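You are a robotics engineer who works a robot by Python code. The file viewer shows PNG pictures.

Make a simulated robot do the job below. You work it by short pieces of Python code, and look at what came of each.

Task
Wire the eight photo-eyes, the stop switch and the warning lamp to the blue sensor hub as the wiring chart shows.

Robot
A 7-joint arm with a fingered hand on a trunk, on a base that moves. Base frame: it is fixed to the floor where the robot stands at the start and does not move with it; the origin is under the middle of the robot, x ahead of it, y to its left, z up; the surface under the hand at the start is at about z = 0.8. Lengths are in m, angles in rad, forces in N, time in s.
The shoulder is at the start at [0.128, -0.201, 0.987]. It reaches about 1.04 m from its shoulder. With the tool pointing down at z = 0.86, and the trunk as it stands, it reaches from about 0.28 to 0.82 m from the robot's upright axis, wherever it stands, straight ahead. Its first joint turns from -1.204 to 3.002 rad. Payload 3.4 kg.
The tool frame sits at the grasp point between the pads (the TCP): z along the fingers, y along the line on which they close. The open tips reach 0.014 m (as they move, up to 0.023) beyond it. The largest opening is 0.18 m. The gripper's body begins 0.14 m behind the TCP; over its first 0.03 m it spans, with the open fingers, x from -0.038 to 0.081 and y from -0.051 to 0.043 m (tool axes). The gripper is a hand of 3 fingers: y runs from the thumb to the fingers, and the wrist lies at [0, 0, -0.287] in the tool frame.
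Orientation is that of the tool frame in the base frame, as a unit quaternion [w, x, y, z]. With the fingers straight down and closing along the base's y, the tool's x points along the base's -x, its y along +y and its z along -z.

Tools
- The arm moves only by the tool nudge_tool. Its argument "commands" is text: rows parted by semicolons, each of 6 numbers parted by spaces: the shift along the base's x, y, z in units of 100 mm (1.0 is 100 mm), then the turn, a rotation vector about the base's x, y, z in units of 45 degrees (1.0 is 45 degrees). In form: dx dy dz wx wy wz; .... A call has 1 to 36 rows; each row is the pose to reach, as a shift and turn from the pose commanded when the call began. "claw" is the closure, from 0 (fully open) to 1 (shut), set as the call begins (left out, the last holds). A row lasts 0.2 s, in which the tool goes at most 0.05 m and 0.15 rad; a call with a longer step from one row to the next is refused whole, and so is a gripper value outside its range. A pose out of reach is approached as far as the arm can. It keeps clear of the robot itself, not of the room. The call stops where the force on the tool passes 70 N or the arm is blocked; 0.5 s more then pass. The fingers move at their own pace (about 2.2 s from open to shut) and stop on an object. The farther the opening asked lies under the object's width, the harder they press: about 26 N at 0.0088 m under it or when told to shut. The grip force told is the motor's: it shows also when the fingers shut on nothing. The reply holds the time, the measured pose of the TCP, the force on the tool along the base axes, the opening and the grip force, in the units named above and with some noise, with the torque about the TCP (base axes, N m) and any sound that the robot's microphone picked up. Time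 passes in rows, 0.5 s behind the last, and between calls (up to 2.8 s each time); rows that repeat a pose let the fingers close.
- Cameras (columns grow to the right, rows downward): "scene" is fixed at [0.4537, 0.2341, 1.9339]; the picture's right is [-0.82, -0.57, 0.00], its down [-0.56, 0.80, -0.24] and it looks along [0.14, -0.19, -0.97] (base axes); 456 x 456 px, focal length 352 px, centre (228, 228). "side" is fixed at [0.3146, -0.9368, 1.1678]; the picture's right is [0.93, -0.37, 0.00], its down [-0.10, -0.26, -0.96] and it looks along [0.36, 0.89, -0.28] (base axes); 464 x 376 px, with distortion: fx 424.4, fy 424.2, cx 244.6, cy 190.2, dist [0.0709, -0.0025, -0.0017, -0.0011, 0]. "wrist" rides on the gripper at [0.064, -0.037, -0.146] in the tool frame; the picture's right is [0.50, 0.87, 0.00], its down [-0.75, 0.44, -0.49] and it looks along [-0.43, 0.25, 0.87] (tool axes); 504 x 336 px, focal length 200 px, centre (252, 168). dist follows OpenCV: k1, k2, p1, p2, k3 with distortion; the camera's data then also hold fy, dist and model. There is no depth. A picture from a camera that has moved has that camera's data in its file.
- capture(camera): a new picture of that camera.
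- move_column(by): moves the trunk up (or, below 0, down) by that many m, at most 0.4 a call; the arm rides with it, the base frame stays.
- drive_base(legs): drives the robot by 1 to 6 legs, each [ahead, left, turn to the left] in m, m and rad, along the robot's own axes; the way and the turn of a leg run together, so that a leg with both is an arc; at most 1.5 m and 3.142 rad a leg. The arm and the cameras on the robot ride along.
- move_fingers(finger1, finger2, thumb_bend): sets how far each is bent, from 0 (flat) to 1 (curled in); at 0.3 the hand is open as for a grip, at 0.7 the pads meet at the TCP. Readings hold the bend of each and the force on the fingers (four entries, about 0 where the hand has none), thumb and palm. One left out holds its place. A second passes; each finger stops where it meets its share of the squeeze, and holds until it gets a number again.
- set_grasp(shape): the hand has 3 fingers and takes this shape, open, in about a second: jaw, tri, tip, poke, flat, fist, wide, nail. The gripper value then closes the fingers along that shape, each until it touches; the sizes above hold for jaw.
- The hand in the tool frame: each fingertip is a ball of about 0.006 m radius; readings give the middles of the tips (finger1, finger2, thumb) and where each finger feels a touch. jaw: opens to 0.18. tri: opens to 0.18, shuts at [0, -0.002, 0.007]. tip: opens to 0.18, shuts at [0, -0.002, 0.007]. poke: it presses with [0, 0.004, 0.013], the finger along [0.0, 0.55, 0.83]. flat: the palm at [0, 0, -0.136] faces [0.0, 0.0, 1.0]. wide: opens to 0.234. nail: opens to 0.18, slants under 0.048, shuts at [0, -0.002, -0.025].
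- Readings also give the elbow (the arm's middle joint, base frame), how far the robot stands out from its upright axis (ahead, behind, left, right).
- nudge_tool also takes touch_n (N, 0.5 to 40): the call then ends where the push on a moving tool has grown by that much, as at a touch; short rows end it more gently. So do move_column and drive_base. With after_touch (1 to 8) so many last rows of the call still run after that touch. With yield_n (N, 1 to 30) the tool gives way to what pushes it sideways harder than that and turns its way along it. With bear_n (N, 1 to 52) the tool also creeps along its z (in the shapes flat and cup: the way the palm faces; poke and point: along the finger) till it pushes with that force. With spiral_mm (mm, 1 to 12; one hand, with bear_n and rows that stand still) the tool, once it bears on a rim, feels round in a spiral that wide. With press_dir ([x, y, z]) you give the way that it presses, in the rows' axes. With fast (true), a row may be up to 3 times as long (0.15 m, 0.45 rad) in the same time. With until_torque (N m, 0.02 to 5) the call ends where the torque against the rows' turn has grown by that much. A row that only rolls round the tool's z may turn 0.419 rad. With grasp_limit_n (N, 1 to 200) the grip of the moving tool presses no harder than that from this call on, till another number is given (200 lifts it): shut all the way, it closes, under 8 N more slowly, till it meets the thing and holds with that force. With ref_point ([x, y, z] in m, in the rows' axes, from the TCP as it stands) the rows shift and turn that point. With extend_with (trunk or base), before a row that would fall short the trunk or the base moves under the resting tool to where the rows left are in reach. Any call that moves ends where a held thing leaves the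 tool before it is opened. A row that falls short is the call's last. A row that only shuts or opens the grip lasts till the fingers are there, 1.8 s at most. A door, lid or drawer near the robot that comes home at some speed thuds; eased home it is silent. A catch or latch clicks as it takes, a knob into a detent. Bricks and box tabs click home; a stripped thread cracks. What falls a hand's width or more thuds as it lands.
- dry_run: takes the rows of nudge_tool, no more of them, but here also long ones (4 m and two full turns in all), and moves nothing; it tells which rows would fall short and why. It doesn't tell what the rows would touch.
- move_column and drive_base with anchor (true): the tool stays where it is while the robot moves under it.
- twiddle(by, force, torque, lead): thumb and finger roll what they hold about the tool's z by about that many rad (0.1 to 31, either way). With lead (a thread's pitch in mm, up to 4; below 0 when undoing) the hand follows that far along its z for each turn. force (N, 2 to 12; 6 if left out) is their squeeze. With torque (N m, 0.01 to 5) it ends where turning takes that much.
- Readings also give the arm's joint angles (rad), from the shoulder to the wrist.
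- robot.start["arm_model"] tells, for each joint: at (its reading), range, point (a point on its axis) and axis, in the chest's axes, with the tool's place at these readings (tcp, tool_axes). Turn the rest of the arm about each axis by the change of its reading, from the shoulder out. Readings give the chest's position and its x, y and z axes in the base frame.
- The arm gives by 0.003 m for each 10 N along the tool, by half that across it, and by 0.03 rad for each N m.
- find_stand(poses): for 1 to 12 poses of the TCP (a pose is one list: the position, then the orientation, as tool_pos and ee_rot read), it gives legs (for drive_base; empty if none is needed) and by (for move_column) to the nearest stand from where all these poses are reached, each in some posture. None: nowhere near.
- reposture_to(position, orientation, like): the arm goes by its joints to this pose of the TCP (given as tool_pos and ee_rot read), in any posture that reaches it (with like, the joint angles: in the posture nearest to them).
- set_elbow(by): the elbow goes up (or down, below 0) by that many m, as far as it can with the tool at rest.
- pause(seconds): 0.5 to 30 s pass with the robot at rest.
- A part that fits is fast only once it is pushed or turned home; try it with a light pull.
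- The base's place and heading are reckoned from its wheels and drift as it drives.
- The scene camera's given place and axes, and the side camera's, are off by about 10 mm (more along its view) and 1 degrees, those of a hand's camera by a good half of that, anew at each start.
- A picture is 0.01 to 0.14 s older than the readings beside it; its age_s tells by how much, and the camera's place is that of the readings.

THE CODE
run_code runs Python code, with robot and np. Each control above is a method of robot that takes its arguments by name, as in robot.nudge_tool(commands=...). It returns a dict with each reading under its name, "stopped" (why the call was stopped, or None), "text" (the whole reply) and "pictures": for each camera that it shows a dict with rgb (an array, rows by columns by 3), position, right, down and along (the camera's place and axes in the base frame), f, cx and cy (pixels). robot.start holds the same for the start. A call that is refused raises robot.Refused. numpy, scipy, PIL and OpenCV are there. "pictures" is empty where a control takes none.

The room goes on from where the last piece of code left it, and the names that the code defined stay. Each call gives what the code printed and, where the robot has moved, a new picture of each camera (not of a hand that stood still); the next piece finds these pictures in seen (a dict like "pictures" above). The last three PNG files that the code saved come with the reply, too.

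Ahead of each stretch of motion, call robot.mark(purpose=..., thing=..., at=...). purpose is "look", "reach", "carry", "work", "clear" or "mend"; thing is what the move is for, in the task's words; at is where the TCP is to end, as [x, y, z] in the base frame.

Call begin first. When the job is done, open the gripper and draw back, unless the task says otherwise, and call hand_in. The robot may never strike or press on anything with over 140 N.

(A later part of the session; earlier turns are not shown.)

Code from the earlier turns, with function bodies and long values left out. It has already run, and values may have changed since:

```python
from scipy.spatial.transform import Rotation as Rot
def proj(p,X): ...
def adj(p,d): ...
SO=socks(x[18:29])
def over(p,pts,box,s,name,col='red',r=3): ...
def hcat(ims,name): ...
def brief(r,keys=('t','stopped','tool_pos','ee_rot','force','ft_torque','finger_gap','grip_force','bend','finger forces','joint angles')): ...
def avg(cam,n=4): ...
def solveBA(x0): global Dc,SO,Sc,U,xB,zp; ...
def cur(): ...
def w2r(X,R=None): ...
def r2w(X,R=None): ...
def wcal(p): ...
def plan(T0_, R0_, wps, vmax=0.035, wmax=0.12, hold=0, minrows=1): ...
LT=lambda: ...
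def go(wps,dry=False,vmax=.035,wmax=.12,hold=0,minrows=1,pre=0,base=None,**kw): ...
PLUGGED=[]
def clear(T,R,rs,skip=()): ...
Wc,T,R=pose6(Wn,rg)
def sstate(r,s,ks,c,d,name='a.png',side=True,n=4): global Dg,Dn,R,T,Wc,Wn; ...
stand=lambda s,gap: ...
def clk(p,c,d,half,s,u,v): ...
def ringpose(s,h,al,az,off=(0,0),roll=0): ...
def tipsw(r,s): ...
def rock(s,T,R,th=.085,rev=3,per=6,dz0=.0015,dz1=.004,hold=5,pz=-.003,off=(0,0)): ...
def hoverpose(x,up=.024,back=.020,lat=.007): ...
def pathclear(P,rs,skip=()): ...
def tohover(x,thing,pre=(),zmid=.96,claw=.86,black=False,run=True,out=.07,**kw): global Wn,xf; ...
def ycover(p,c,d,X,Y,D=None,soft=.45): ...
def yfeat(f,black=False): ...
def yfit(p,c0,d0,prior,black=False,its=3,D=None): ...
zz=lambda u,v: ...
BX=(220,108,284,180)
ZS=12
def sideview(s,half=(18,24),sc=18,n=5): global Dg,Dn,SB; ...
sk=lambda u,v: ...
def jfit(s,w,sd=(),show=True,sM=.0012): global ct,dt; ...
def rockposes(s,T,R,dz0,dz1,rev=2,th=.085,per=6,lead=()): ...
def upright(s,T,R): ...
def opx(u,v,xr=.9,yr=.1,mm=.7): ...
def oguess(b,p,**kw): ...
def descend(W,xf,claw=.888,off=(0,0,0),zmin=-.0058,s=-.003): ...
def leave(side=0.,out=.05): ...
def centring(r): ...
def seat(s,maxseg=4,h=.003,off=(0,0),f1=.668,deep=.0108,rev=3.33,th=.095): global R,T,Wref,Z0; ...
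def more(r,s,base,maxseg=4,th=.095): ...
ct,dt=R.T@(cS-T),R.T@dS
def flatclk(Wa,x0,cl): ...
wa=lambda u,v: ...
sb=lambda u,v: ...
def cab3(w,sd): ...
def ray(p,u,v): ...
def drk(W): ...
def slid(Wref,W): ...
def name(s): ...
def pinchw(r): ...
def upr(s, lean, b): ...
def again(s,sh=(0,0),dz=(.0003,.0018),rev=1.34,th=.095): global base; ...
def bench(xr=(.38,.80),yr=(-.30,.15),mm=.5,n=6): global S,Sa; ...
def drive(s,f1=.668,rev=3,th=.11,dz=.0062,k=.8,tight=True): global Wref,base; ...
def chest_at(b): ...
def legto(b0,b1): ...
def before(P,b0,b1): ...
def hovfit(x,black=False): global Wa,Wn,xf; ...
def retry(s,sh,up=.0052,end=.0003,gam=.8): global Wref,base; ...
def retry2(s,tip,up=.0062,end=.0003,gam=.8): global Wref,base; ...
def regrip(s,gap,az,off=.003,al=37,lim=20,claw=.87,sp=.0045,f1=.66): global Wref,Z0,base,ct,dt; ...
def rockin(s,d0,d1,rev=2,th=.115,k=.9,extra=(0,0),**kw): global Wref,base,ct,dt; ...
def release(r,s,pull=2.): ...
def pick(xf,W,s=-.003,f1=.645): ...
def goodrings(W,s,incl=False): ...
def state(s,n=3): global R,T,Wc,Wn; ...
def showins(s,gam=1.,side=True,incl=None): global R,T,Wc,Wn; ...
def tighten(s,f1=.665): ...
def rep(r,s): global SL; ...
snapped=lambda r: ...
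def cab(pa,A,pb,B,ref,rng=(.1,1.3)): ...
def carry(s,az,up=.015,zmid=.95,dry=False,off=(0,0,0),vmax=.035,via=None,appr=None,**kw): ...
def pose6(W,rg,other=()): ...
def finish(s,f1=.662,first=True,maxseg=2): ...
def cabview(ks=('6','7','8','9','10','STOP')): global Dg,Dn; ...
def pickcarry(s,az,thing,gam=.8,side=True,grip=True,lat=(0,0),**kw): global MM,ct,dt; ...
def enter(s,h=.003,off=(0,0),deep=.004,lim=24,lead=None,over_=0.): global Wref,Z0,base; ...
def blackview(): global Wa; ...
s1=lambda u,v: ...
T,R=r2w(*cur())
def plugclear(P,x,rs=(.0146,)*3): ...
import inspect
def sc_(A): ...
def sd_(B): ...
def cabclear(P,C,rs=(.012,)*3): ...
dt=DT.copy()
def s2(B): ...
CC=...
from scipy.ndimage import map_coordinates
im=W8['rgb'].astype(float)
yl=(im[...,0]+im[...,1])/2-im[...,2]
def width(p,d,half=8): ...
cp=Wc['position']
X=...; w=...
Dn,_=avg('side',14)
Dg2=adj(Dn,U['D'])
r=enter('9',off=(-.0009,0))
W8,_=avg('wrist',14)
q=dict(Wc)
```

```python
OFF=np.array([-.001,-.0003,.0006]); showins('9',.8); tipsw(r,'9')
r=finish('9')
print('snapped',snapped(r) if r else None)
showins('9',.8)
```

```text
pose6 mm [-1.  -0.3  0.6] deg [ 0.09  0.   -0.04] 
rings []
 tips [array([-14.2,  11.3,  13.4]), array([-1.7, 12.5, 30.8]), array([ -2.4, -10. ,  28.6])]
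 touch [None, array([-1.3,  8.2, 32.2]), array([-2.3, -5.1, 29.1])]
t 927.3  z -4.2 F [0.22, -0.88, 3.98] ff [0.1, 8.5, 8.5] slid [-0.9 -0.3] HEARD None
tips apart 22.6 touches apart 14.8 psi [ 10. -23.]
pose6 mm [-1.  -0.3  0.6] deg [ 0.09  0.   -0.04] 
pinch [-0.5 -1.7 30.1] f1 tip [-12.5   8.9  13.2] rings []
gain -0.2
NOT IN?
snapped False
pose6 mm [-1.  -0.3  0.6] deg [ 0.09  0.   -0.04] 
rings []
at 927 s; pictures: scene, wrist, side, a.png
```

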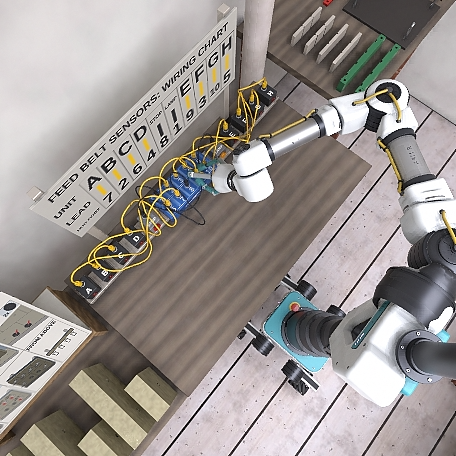

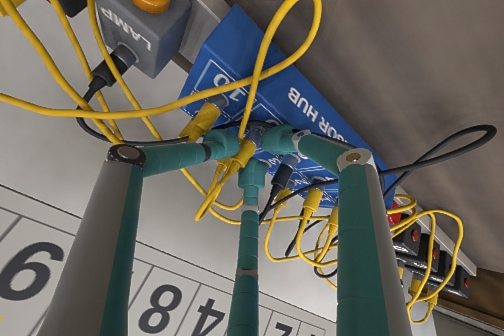

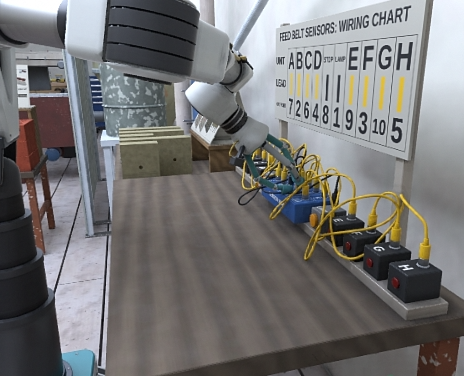

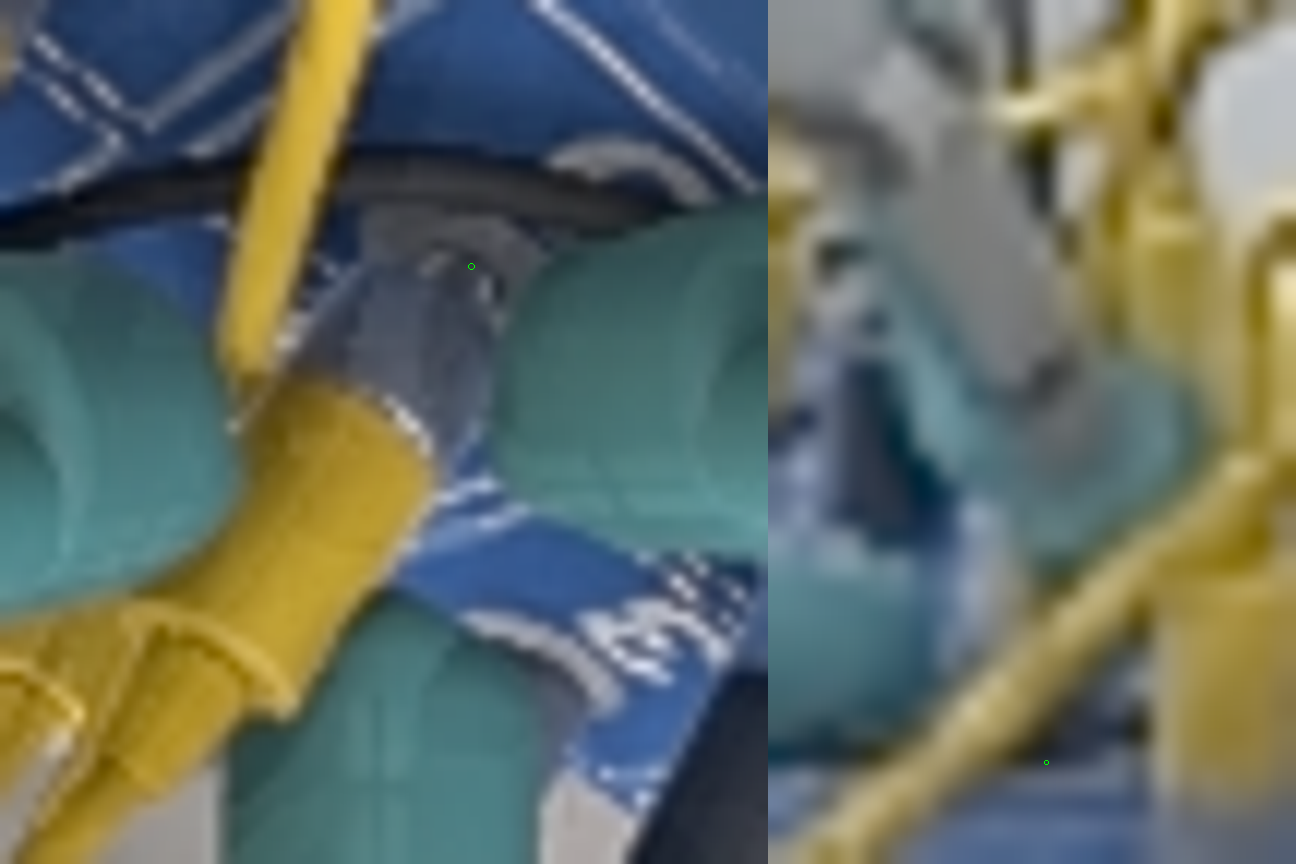

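```python
r=finish('9',first=False)
print('snapped',snapped(r) if r else None)
showins('9',.8)
```

```text
tips apart 21.3 touches apart 14.7 psi [ 33. -14.]
force=[0.0, 0.5, 3.9]; finger forces=[1.2, 10.1, 0.0, 0.0, 11.1, 0.0]; fingertips=[[0.0119, 0.0075, 0.0069], [-0.0008, 0.0104, 0.0039], [-0.0004, -0.0108, 0.0054]]
pose6 mm [-1.  -0.3  0.6] deg [ 0.09  0.   -0.04] 
pinch [-1.5  1.9 28.9] f1 tip [-9.9  8.3 17.3] rings []
t 932.4  z -7.7 F [0.02, -0.54, 7.51] ff [0.3, 10.8, 11.5] slid [-1.1  0.6] HEARD None
tips apart 21.9 touches apart 13.3 psi [ 32. -18.]
pose6 mm [-1.  -0.3  0.6] deg [ 0.09  0.   -0.04] 
pinch [-1.4  1.2 24.8] f1 tip [-11.6   8.2  11.8] rings []
t 935.0  z -10.7 F [0.16, -0.58, 6.89] ff [0.2, 10.5, 11.6] slid [-0.6  0.5] HEARD snap
tips apart 22.7 touches apart 14.2 psi [ 18. -27.]
pose6 mm [-1.  -0.3  0.6] deg [ 0.09  0.   -0.04] 
pinch [-1.7  1.  22.2] f1 tip [-11.9   8.3   9.8] rings []
snapped True
pose6 mm [-1.  -0.3  0.6] deg [ 0.09  0.   -0.04] 
rings []
at 935 s; pictures: scene, wrist, side, a.png
```

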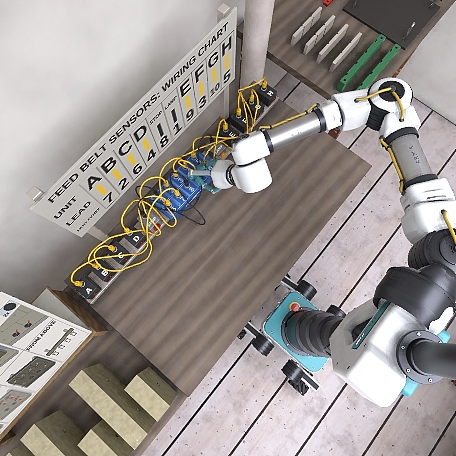

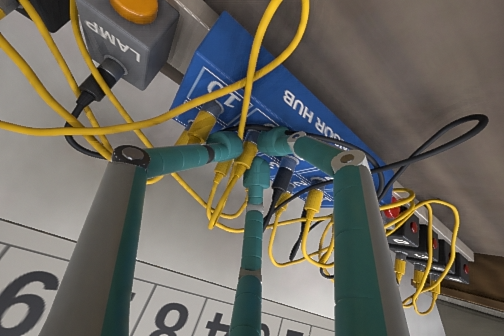

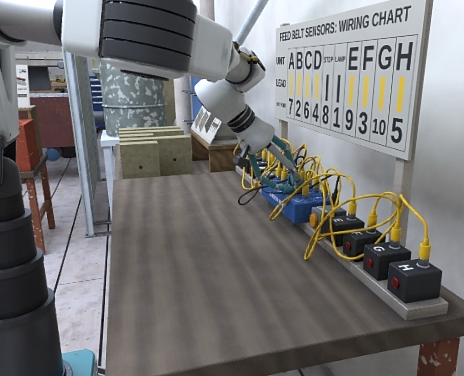

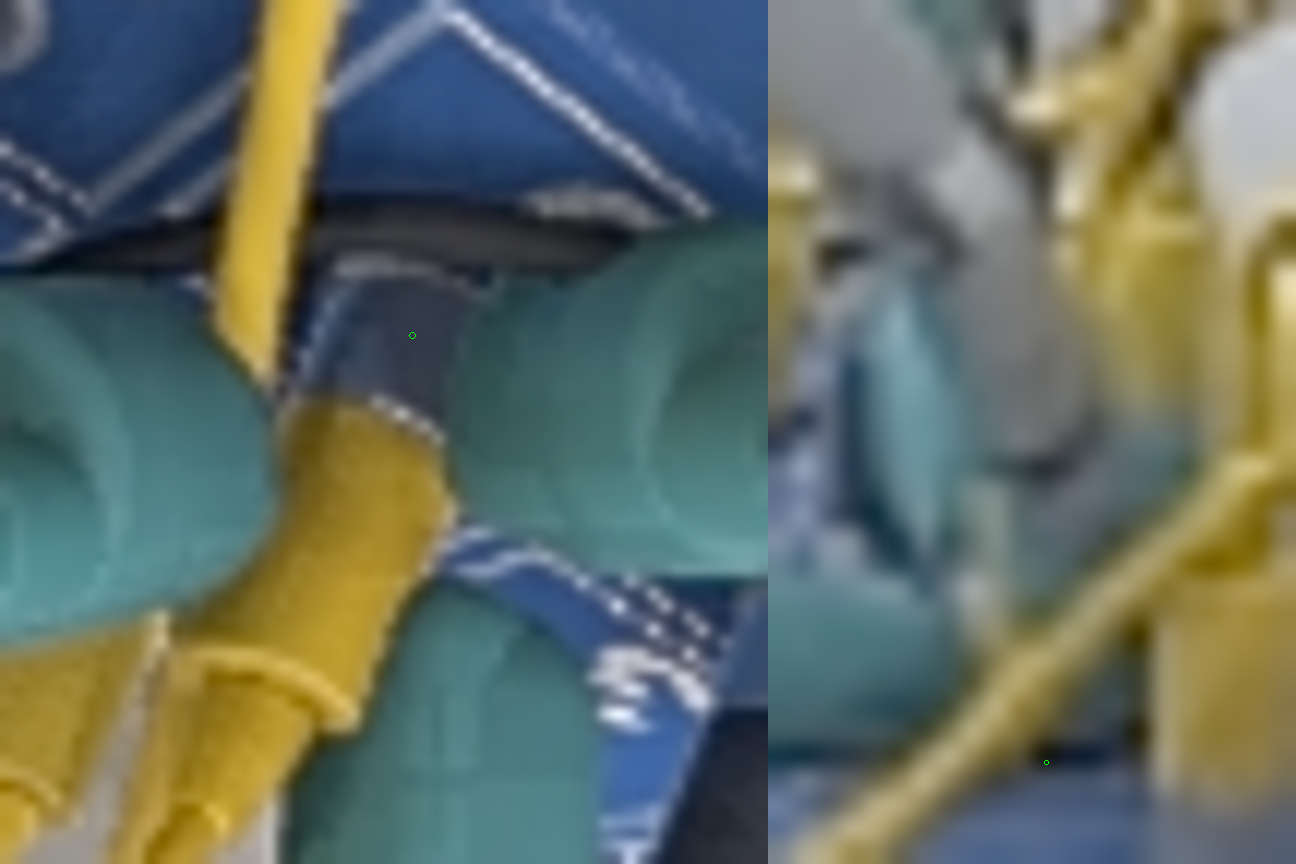

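```python
r=release(r,'9')
Tc,Rc=r2w(*cur()); b=-Rc[:,2]*[1,1,0]; b/=np.linalg.norm(b)
wps=leave()+[(np.r_[(Tc+b*.08)[:2],.975],Rc),(np.r_[(Tc+b*.24)[:2],1.06],Rc)]
print(wps[-1][0],b)
for rs in(.012,.0146,.017,.02): print(rs,clear(Tc,Rc,[rs]*3,skip=['9']),pathclear([(Tc,Rc)]+wps,[rs]*3,skip=['9']))
d=go(wps,dry=True,vmax=.04); print(d['text'][:500])
```

```text
pull: F [0.28, 0.65, -1.72] rose 2.9 HEARD None None [0.2, 10.3, 0.0, 0.0, 10.2, 0.1]
[ 0.5395 -0.0931  1.06  ] [-0.9965 -0.0839  0.    ]
0.012 [('plug10', (3, 49)), ('hub', (8, 0)), ('plug8', (20, 25)), ('plug4', (26, 22))] ('plug10', (4, 49))
0.0146 [('plug10', (1, 49)), ('hub', (7, 0)), ('plug8', (18, 25)), ('plug4', (25, 22))] ('plug10', (2, 48))
0.017 [('plug10', (0, 48)), ('hub', (5, 0)), ('plug8', (18, 25)), ('plug4', (24, 22))] ('plug10', (0, 48))
0.02 [('plug10', (-2, 48)), ('hub', (4, 0)), ('plug8', (17, 25)), ('plug4', (23, 22))] ('plug10', (-2, 48))
9 would fall short: row 8, 9 (row 8: joint 4, 7 at its end (1 is at the shoulder); short by 0.022 m and 0.0 rad; the last pose is in reach with the trunk moved by -0.15 m; with extend_with the robot looks for a place from which the rows are in reach)
would fall short: row 8, 9 (row 8: joint 4, 7 at its end (1 is at the shoulder); short by 0.022 m and 0.0 rad; the last pose is in reach with the trunk moved by -0.15 m; with extend_with the robot looks for a place from which the rows are in reach)
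fingertips at the last pose, as now bent (base frame): [[0.53, -0.091, 1.047], [0.537, -0.087, 1.059], [0.54, -0.109, 1.058]]
at 936 s; pictures: scene, wrist, side
```

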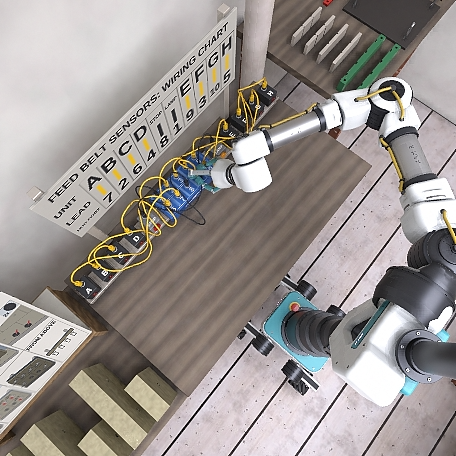

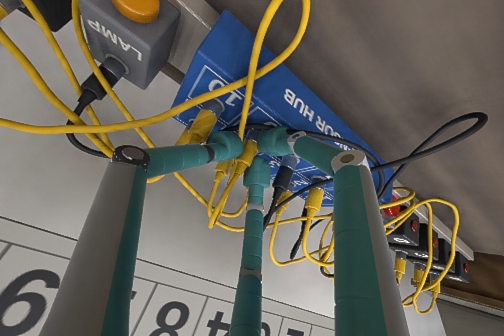

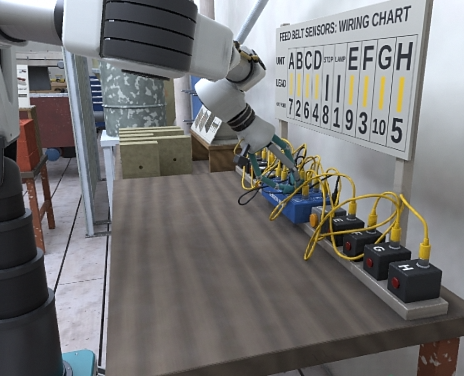

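```python
def tw(P,a): 
    Q=Rot.from_rotvec([0,0,a]).as_matrix(); return (SO['9']+Q@(P[0]-SO['9']),Q@P[1])
L=leave(); w1=tw(L[0],-.11); w2=tw(L[1],-.17); R2=w2[1]
Re=Rot.from_rotvec([0,.15,0]).as_matrix()@R2
wps=[w1,w2,(np.r_[(Tc+b*.08)[:2],.975],R2),(np.array([.60,-.10,1.02]),Re)]
for rs in(.0146,.017,.02): print(rs,pathclear([(Tc,Rc)]+wps,[rs]*3,skip=['9']),clear(*w1,[rs]*3,skip=['9']))
d=go(wps,dry=True,vmax=.035); print(d['text'][:500])
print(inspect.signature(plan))
```

```text
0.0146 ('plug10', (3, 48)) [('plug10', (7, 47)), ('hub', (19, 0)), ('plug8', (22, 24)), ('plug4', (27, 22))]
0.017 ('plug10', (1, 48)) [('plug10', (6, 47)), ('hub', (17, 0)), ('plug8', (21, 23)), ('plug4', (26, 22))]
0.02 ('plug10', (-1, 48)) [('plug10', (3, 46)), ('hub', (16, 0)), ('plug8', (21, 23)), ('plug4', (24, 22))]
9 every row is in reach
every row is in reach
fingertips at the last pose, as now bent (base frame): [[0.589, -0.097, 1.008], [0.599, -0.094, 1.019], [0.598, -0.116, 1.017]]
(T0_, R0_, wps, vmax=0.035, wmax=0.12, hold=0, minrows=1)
at 936 s; pictures: scene, wrist, side
```

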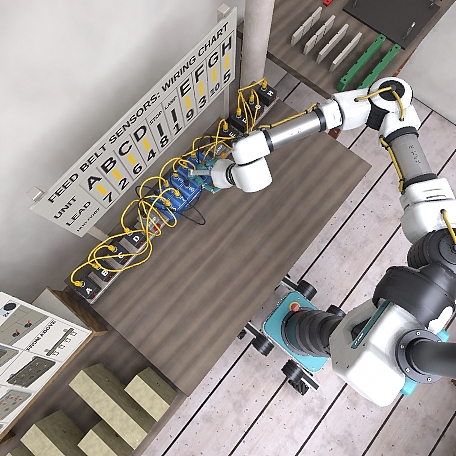

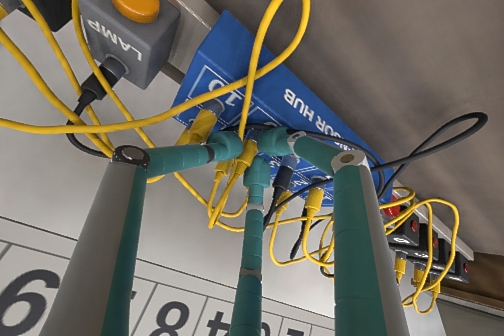

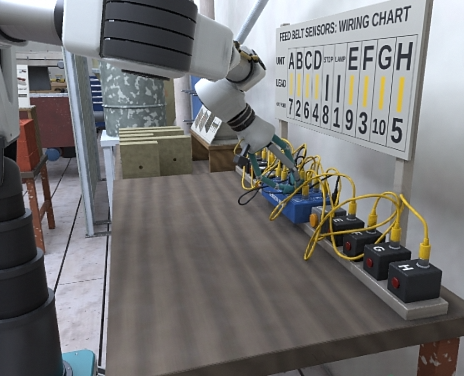

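```python
rows=plan(*cur(),[w2r(*w) for w in wps],.028,.10,0,1); print(np.round(rows[:4,:3]*1e3,1),len(rows))
robot.mark(purpose='clear',thing='plug in hub port 9',at=list(map(float,w2r(wps[-1][0]))))
r=go(wps,claw=.865,vmax=.028,wmax=.10,pre=1 if np.linalg.norm(rows[0,:3])>.004 else 0)
brief(r,('t','stopped','force','finger forces','heard'))
Dn,_=avg('side',10); Dg=adj(Dn,U['D']); Dg['rgb']=(255*(Dn['rgb']/255.)**.7).astype(np.uint8)
Sn,_=avg('scene',8); Sg=adj(Sn,U['S']); Sg['rgb']=(255*(Sn['rgb']/255.)**.75).astype(np.uint8)
Wn,_=avg('wrist',6)
from PIL import Image
Image.fromarray((255*(Wn['rgb']/255.)**.75).astype(np.uint8)).resize((1512,1008),Image.BICUBIC).save('a.png')
over(Dg,[],(230,120,455,315),7,None,'lime',3).save('b.png')
over(Sg,[],(55,65,290,315),5,None,'lime',3).save('c.png')
```

```text
[[ -0.4   0.1   3. ]
 [ -3.2   0.5  12.2]
 [-20.9   2.7  31.1]
 [-40.2   1.6  49.2]] 11
rows 11 miss mm [-1.7  1.3  2. ] deg [0.1 0.  0.3]
t=938.6; stopped=None; force=[-0.3, -0.2, 0.2]; finger forces=[0.1, 0.0, 0.0, 0.1, 0.0, 0.0]; heard=None
at 939 s; pictures: scene, wrist, side, a.png, b.png, c.png
```

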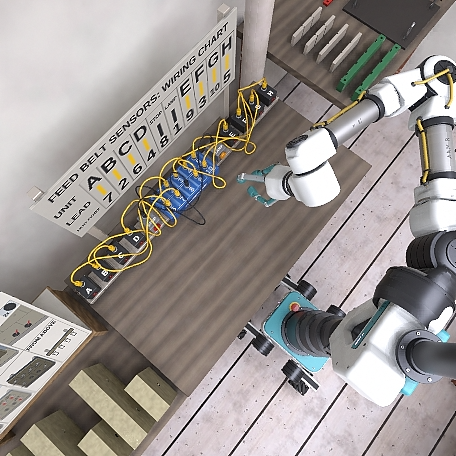

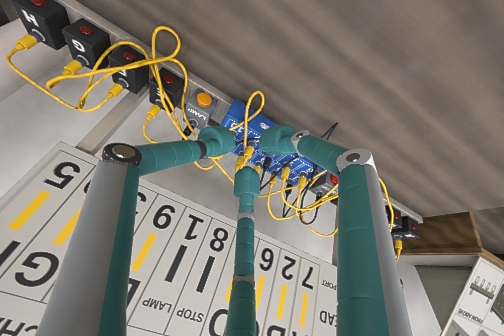

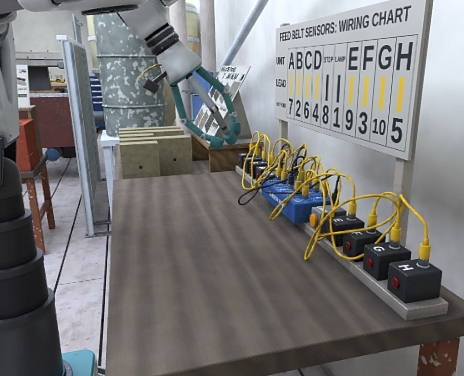

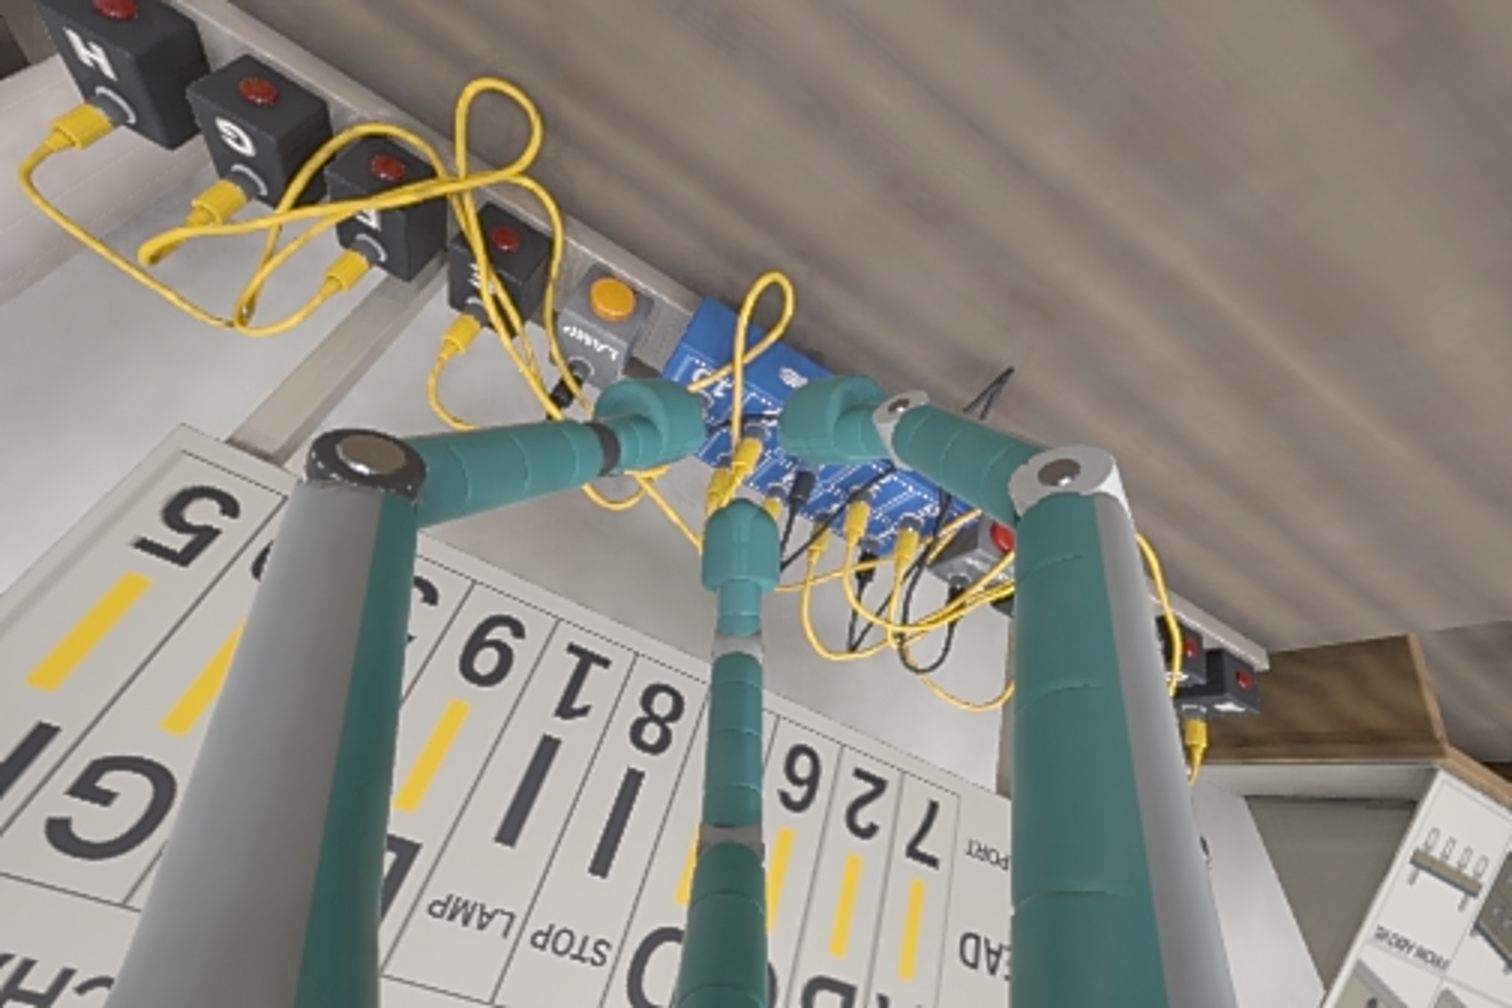

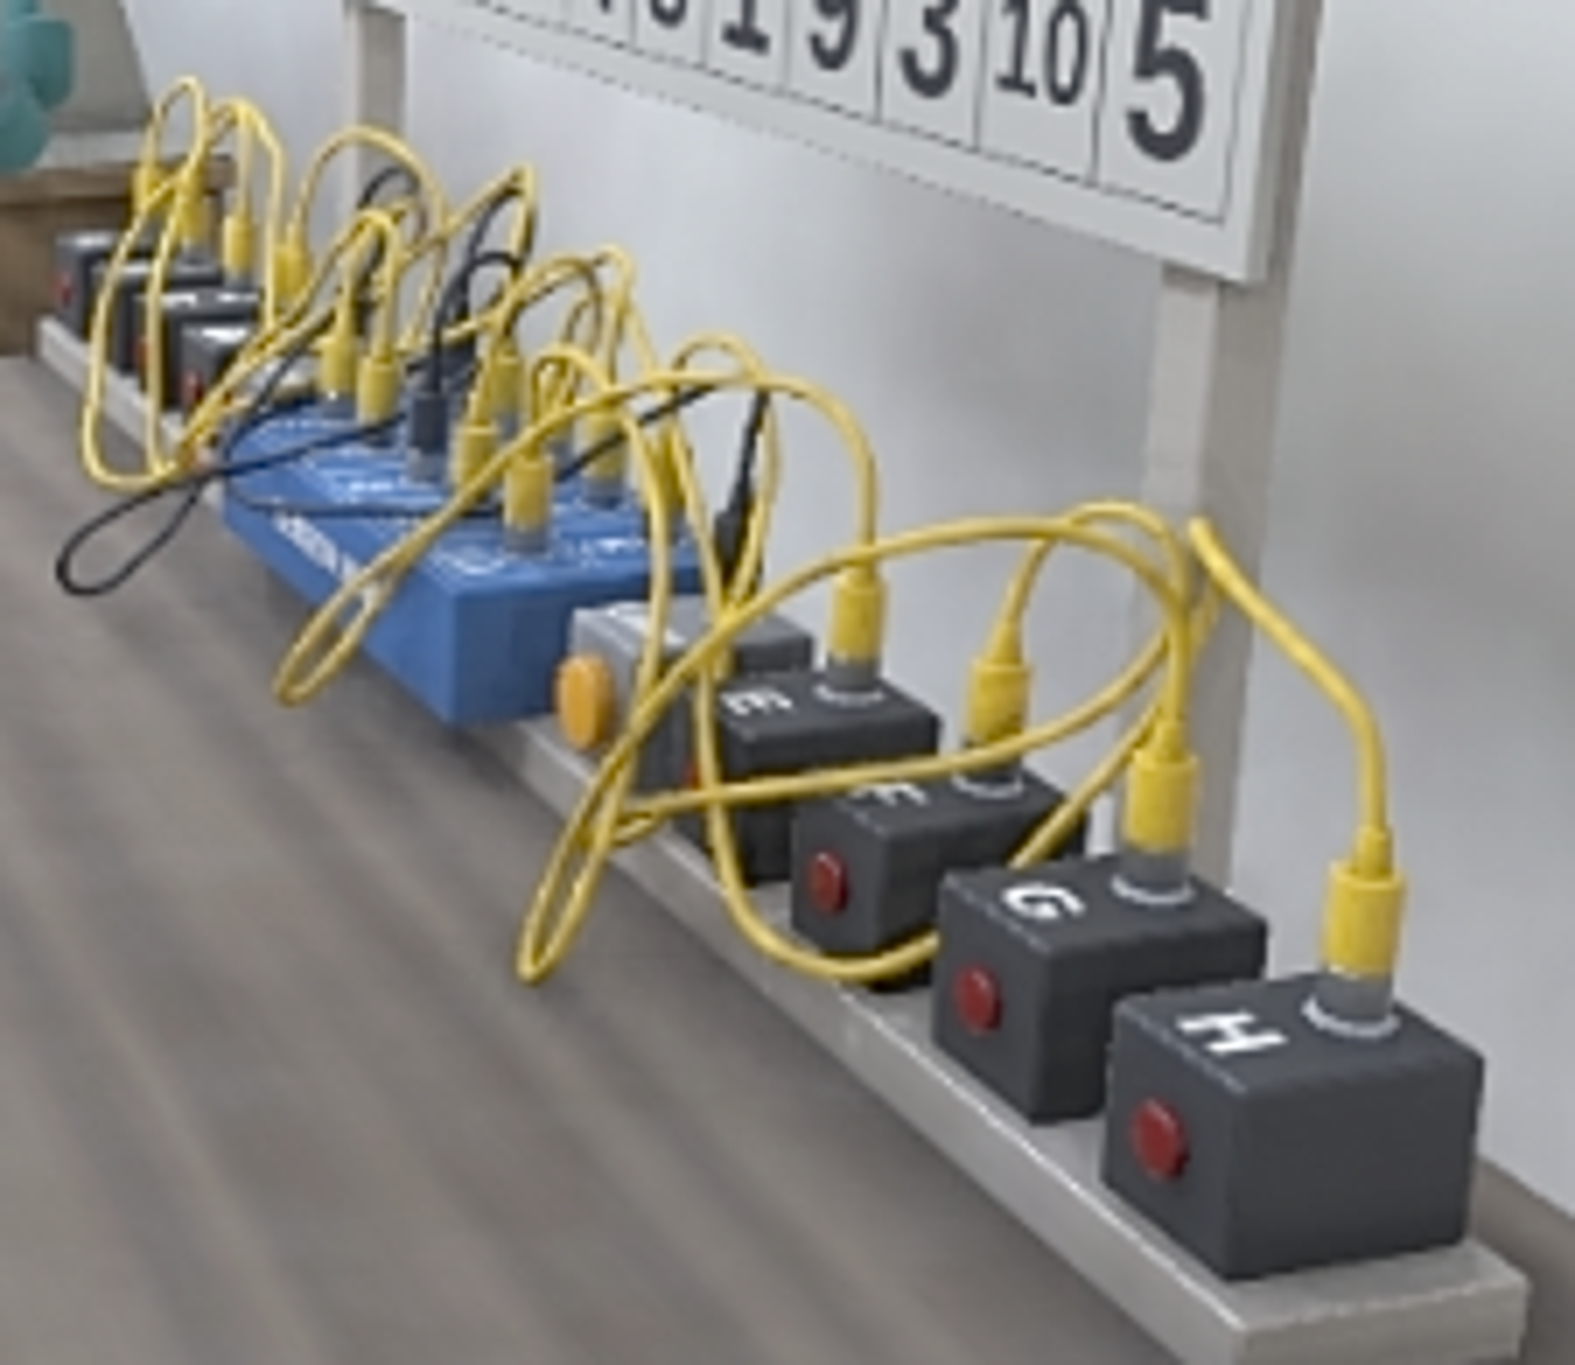

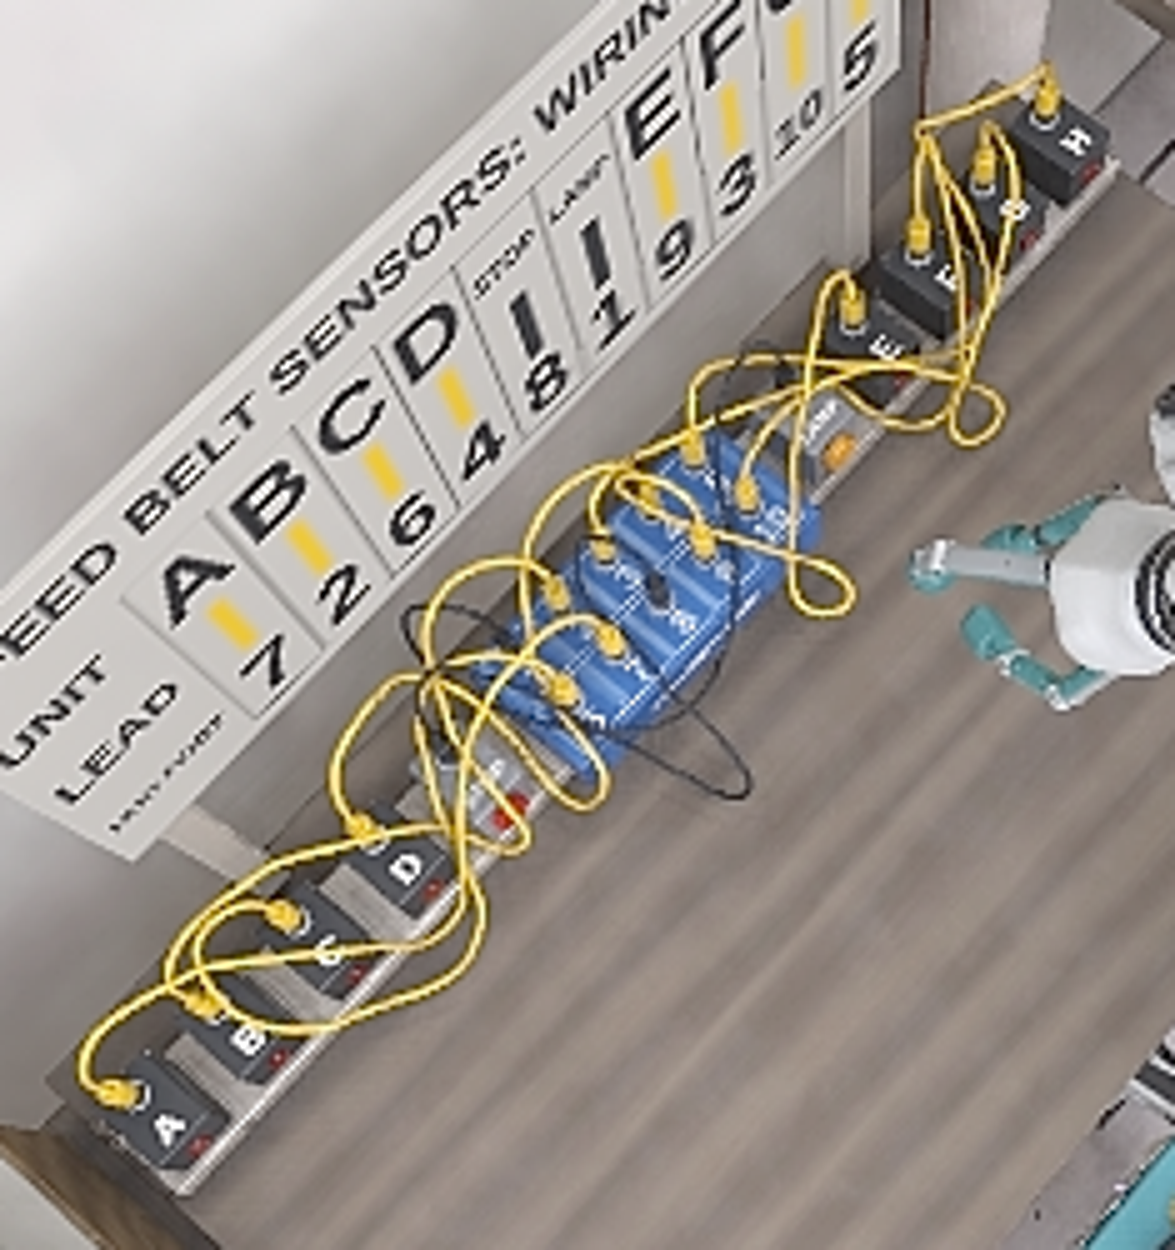

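```python
Dn,_=avg('side',20); Dg=adj(Dn,U['D']); Dg['rgb']=(255*(Dn['rgb']/255.)**.7).astype(np.uint8)
def marks(cam,ks):
    o=[]
    for k in ks:
        v=cam['position']-SO[k]; v[2]=0; v/=np.linalg.norm(v)
        o+=[SO[k]+v*.0065+[0,0,.0321],SO[k]+v*.0065+[0,0,.0110]]
    return o
hcat([over(Dg,marks(Dg,list(SO)),(244,135,300,190),14,None,'red',3),over(Dg,marks(Dg,list(SO)),(284,160,344,215),14,None,'red',3)],'a.png')
over(Dg,marks(Dg,['E','F','G','H','LAMP']),(325,180,440,275),11,None,'red',3).save('b.png')
Wn,_=avg('wrist',12); Wq=wcal(Wn); Wq['rgb']=(255*(Wn['rgb']/255.)**.7).astype(np.uint8)
over(Wq,marks(Wq,list(SO)),(170,95,345,215),9,None,'red',3).save('c.png'); print(PLUGGED,len(PLUGGED))
```

```text
['5', 'H', 'F', '3', 'LAMP', '1', 'D', '4', 'B', '2', 'C', '6', 'STOP', '8', '7', 'A', 'G', '10', 'E', '9'] 20
at 939 s; pictures: a.png, b.png, c.png
```

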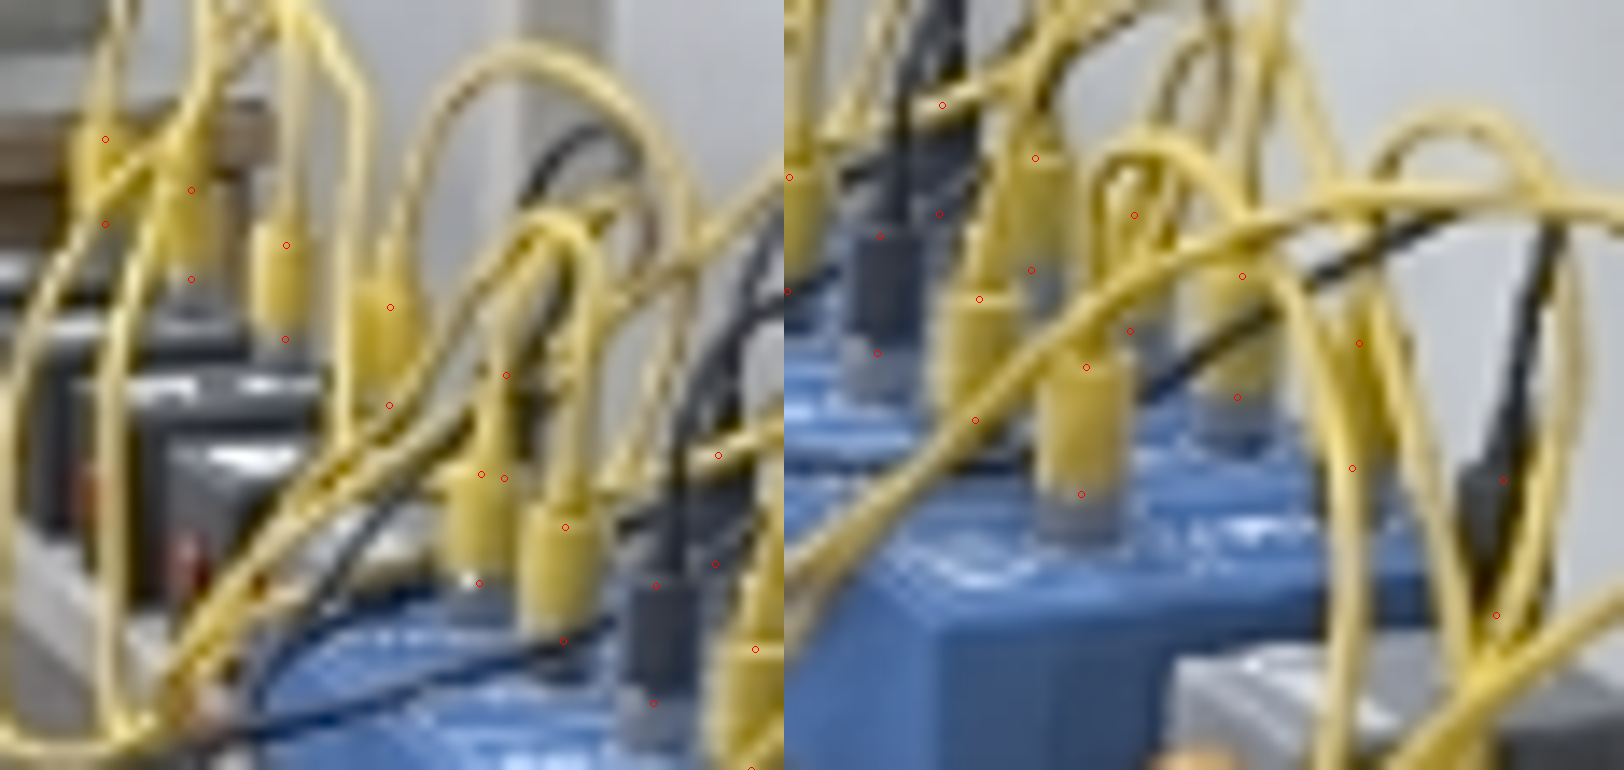

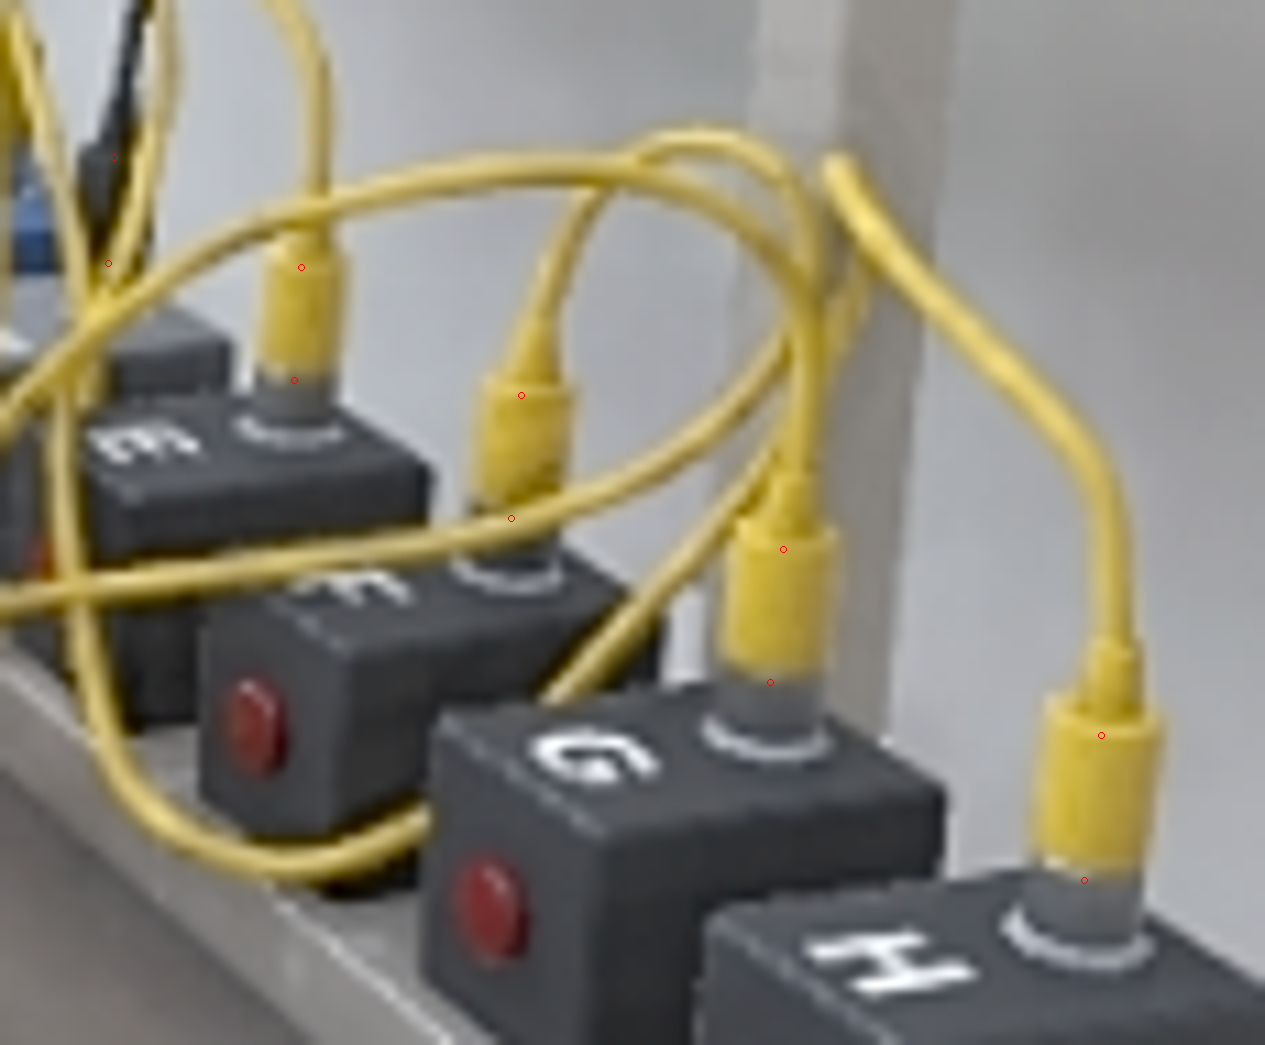

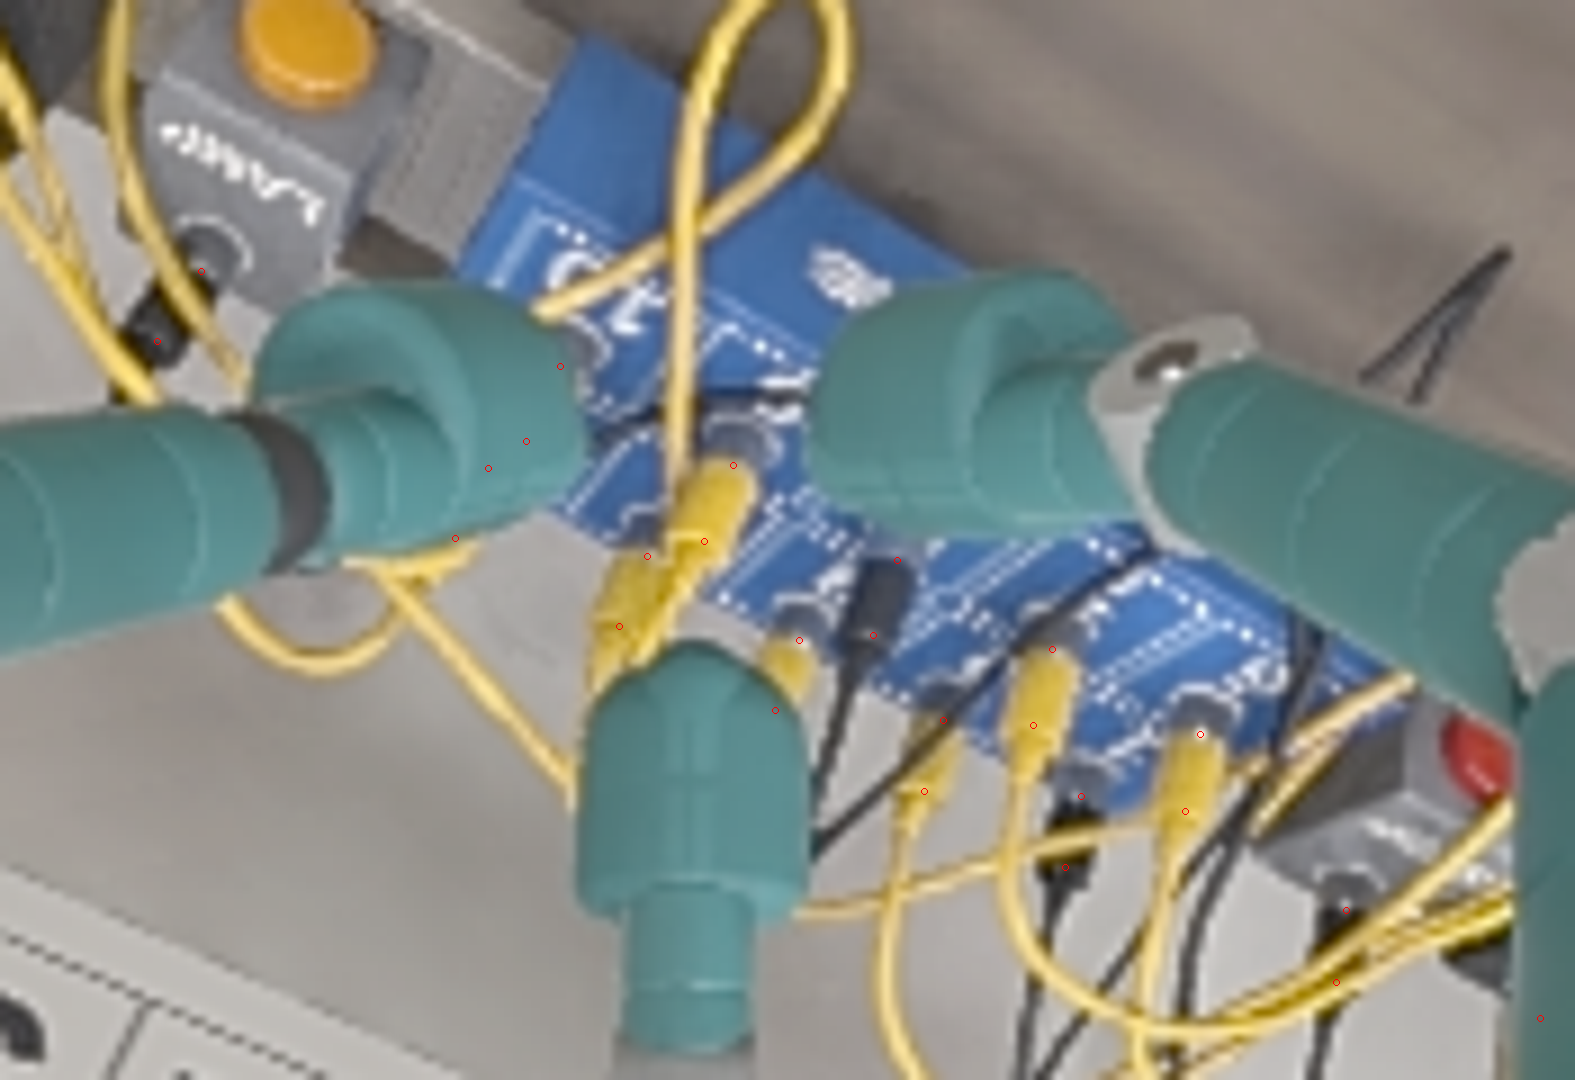

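```python
Tc,Rc=r2w(*cur()); wps=[(np.array([.53,-.13,1.04]),Rot.from_rotvec([0,.35,0]).as_matrix()@Rc)]
d=go(wps,dry=True,vmax=.02,wmax=.07,minrows=8)
if 'every row' in d['text']:
    robot.mark(purpose='clear',thing='sensor hub and leads',at=list(map(float,w2r(wps[-1][0]))))
    r=go(wps,claw=0.,vmax=.02,wmax=.07,minrows=8); brief(r,('t','stopped','force','finger_gap','finger forces','heard'))
else: print(d['text'][:500])
```

```text
8 every row is in reach
rows 8 miss mm [-0.6 -0.4 -1.1] deg [-0.4  0.2 -0. ]
t=940.9; stopped=None; force=[-0.3, 0.8, -0.4]; finger_gap=0.1796; finger forces=[0.0, 0.0, 0.1, 0.1, 0.1, 0.1]; heard=None
at 941 s; pictures: scene, wrist, side
```

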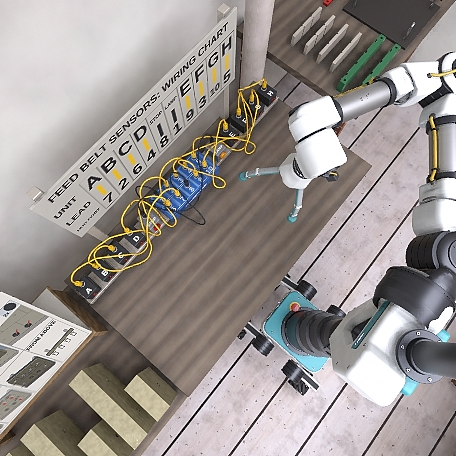

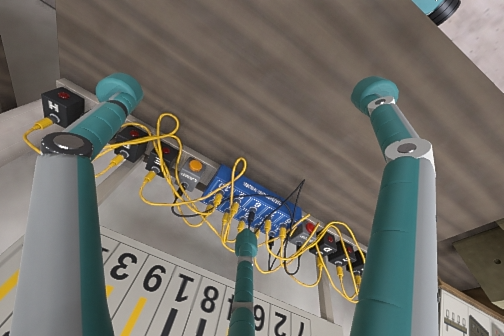

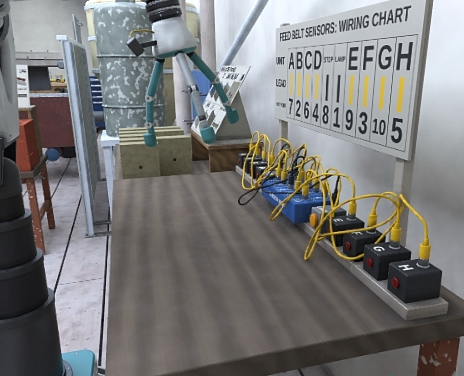

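Request:
hand_in()

```text
Handed in.
```

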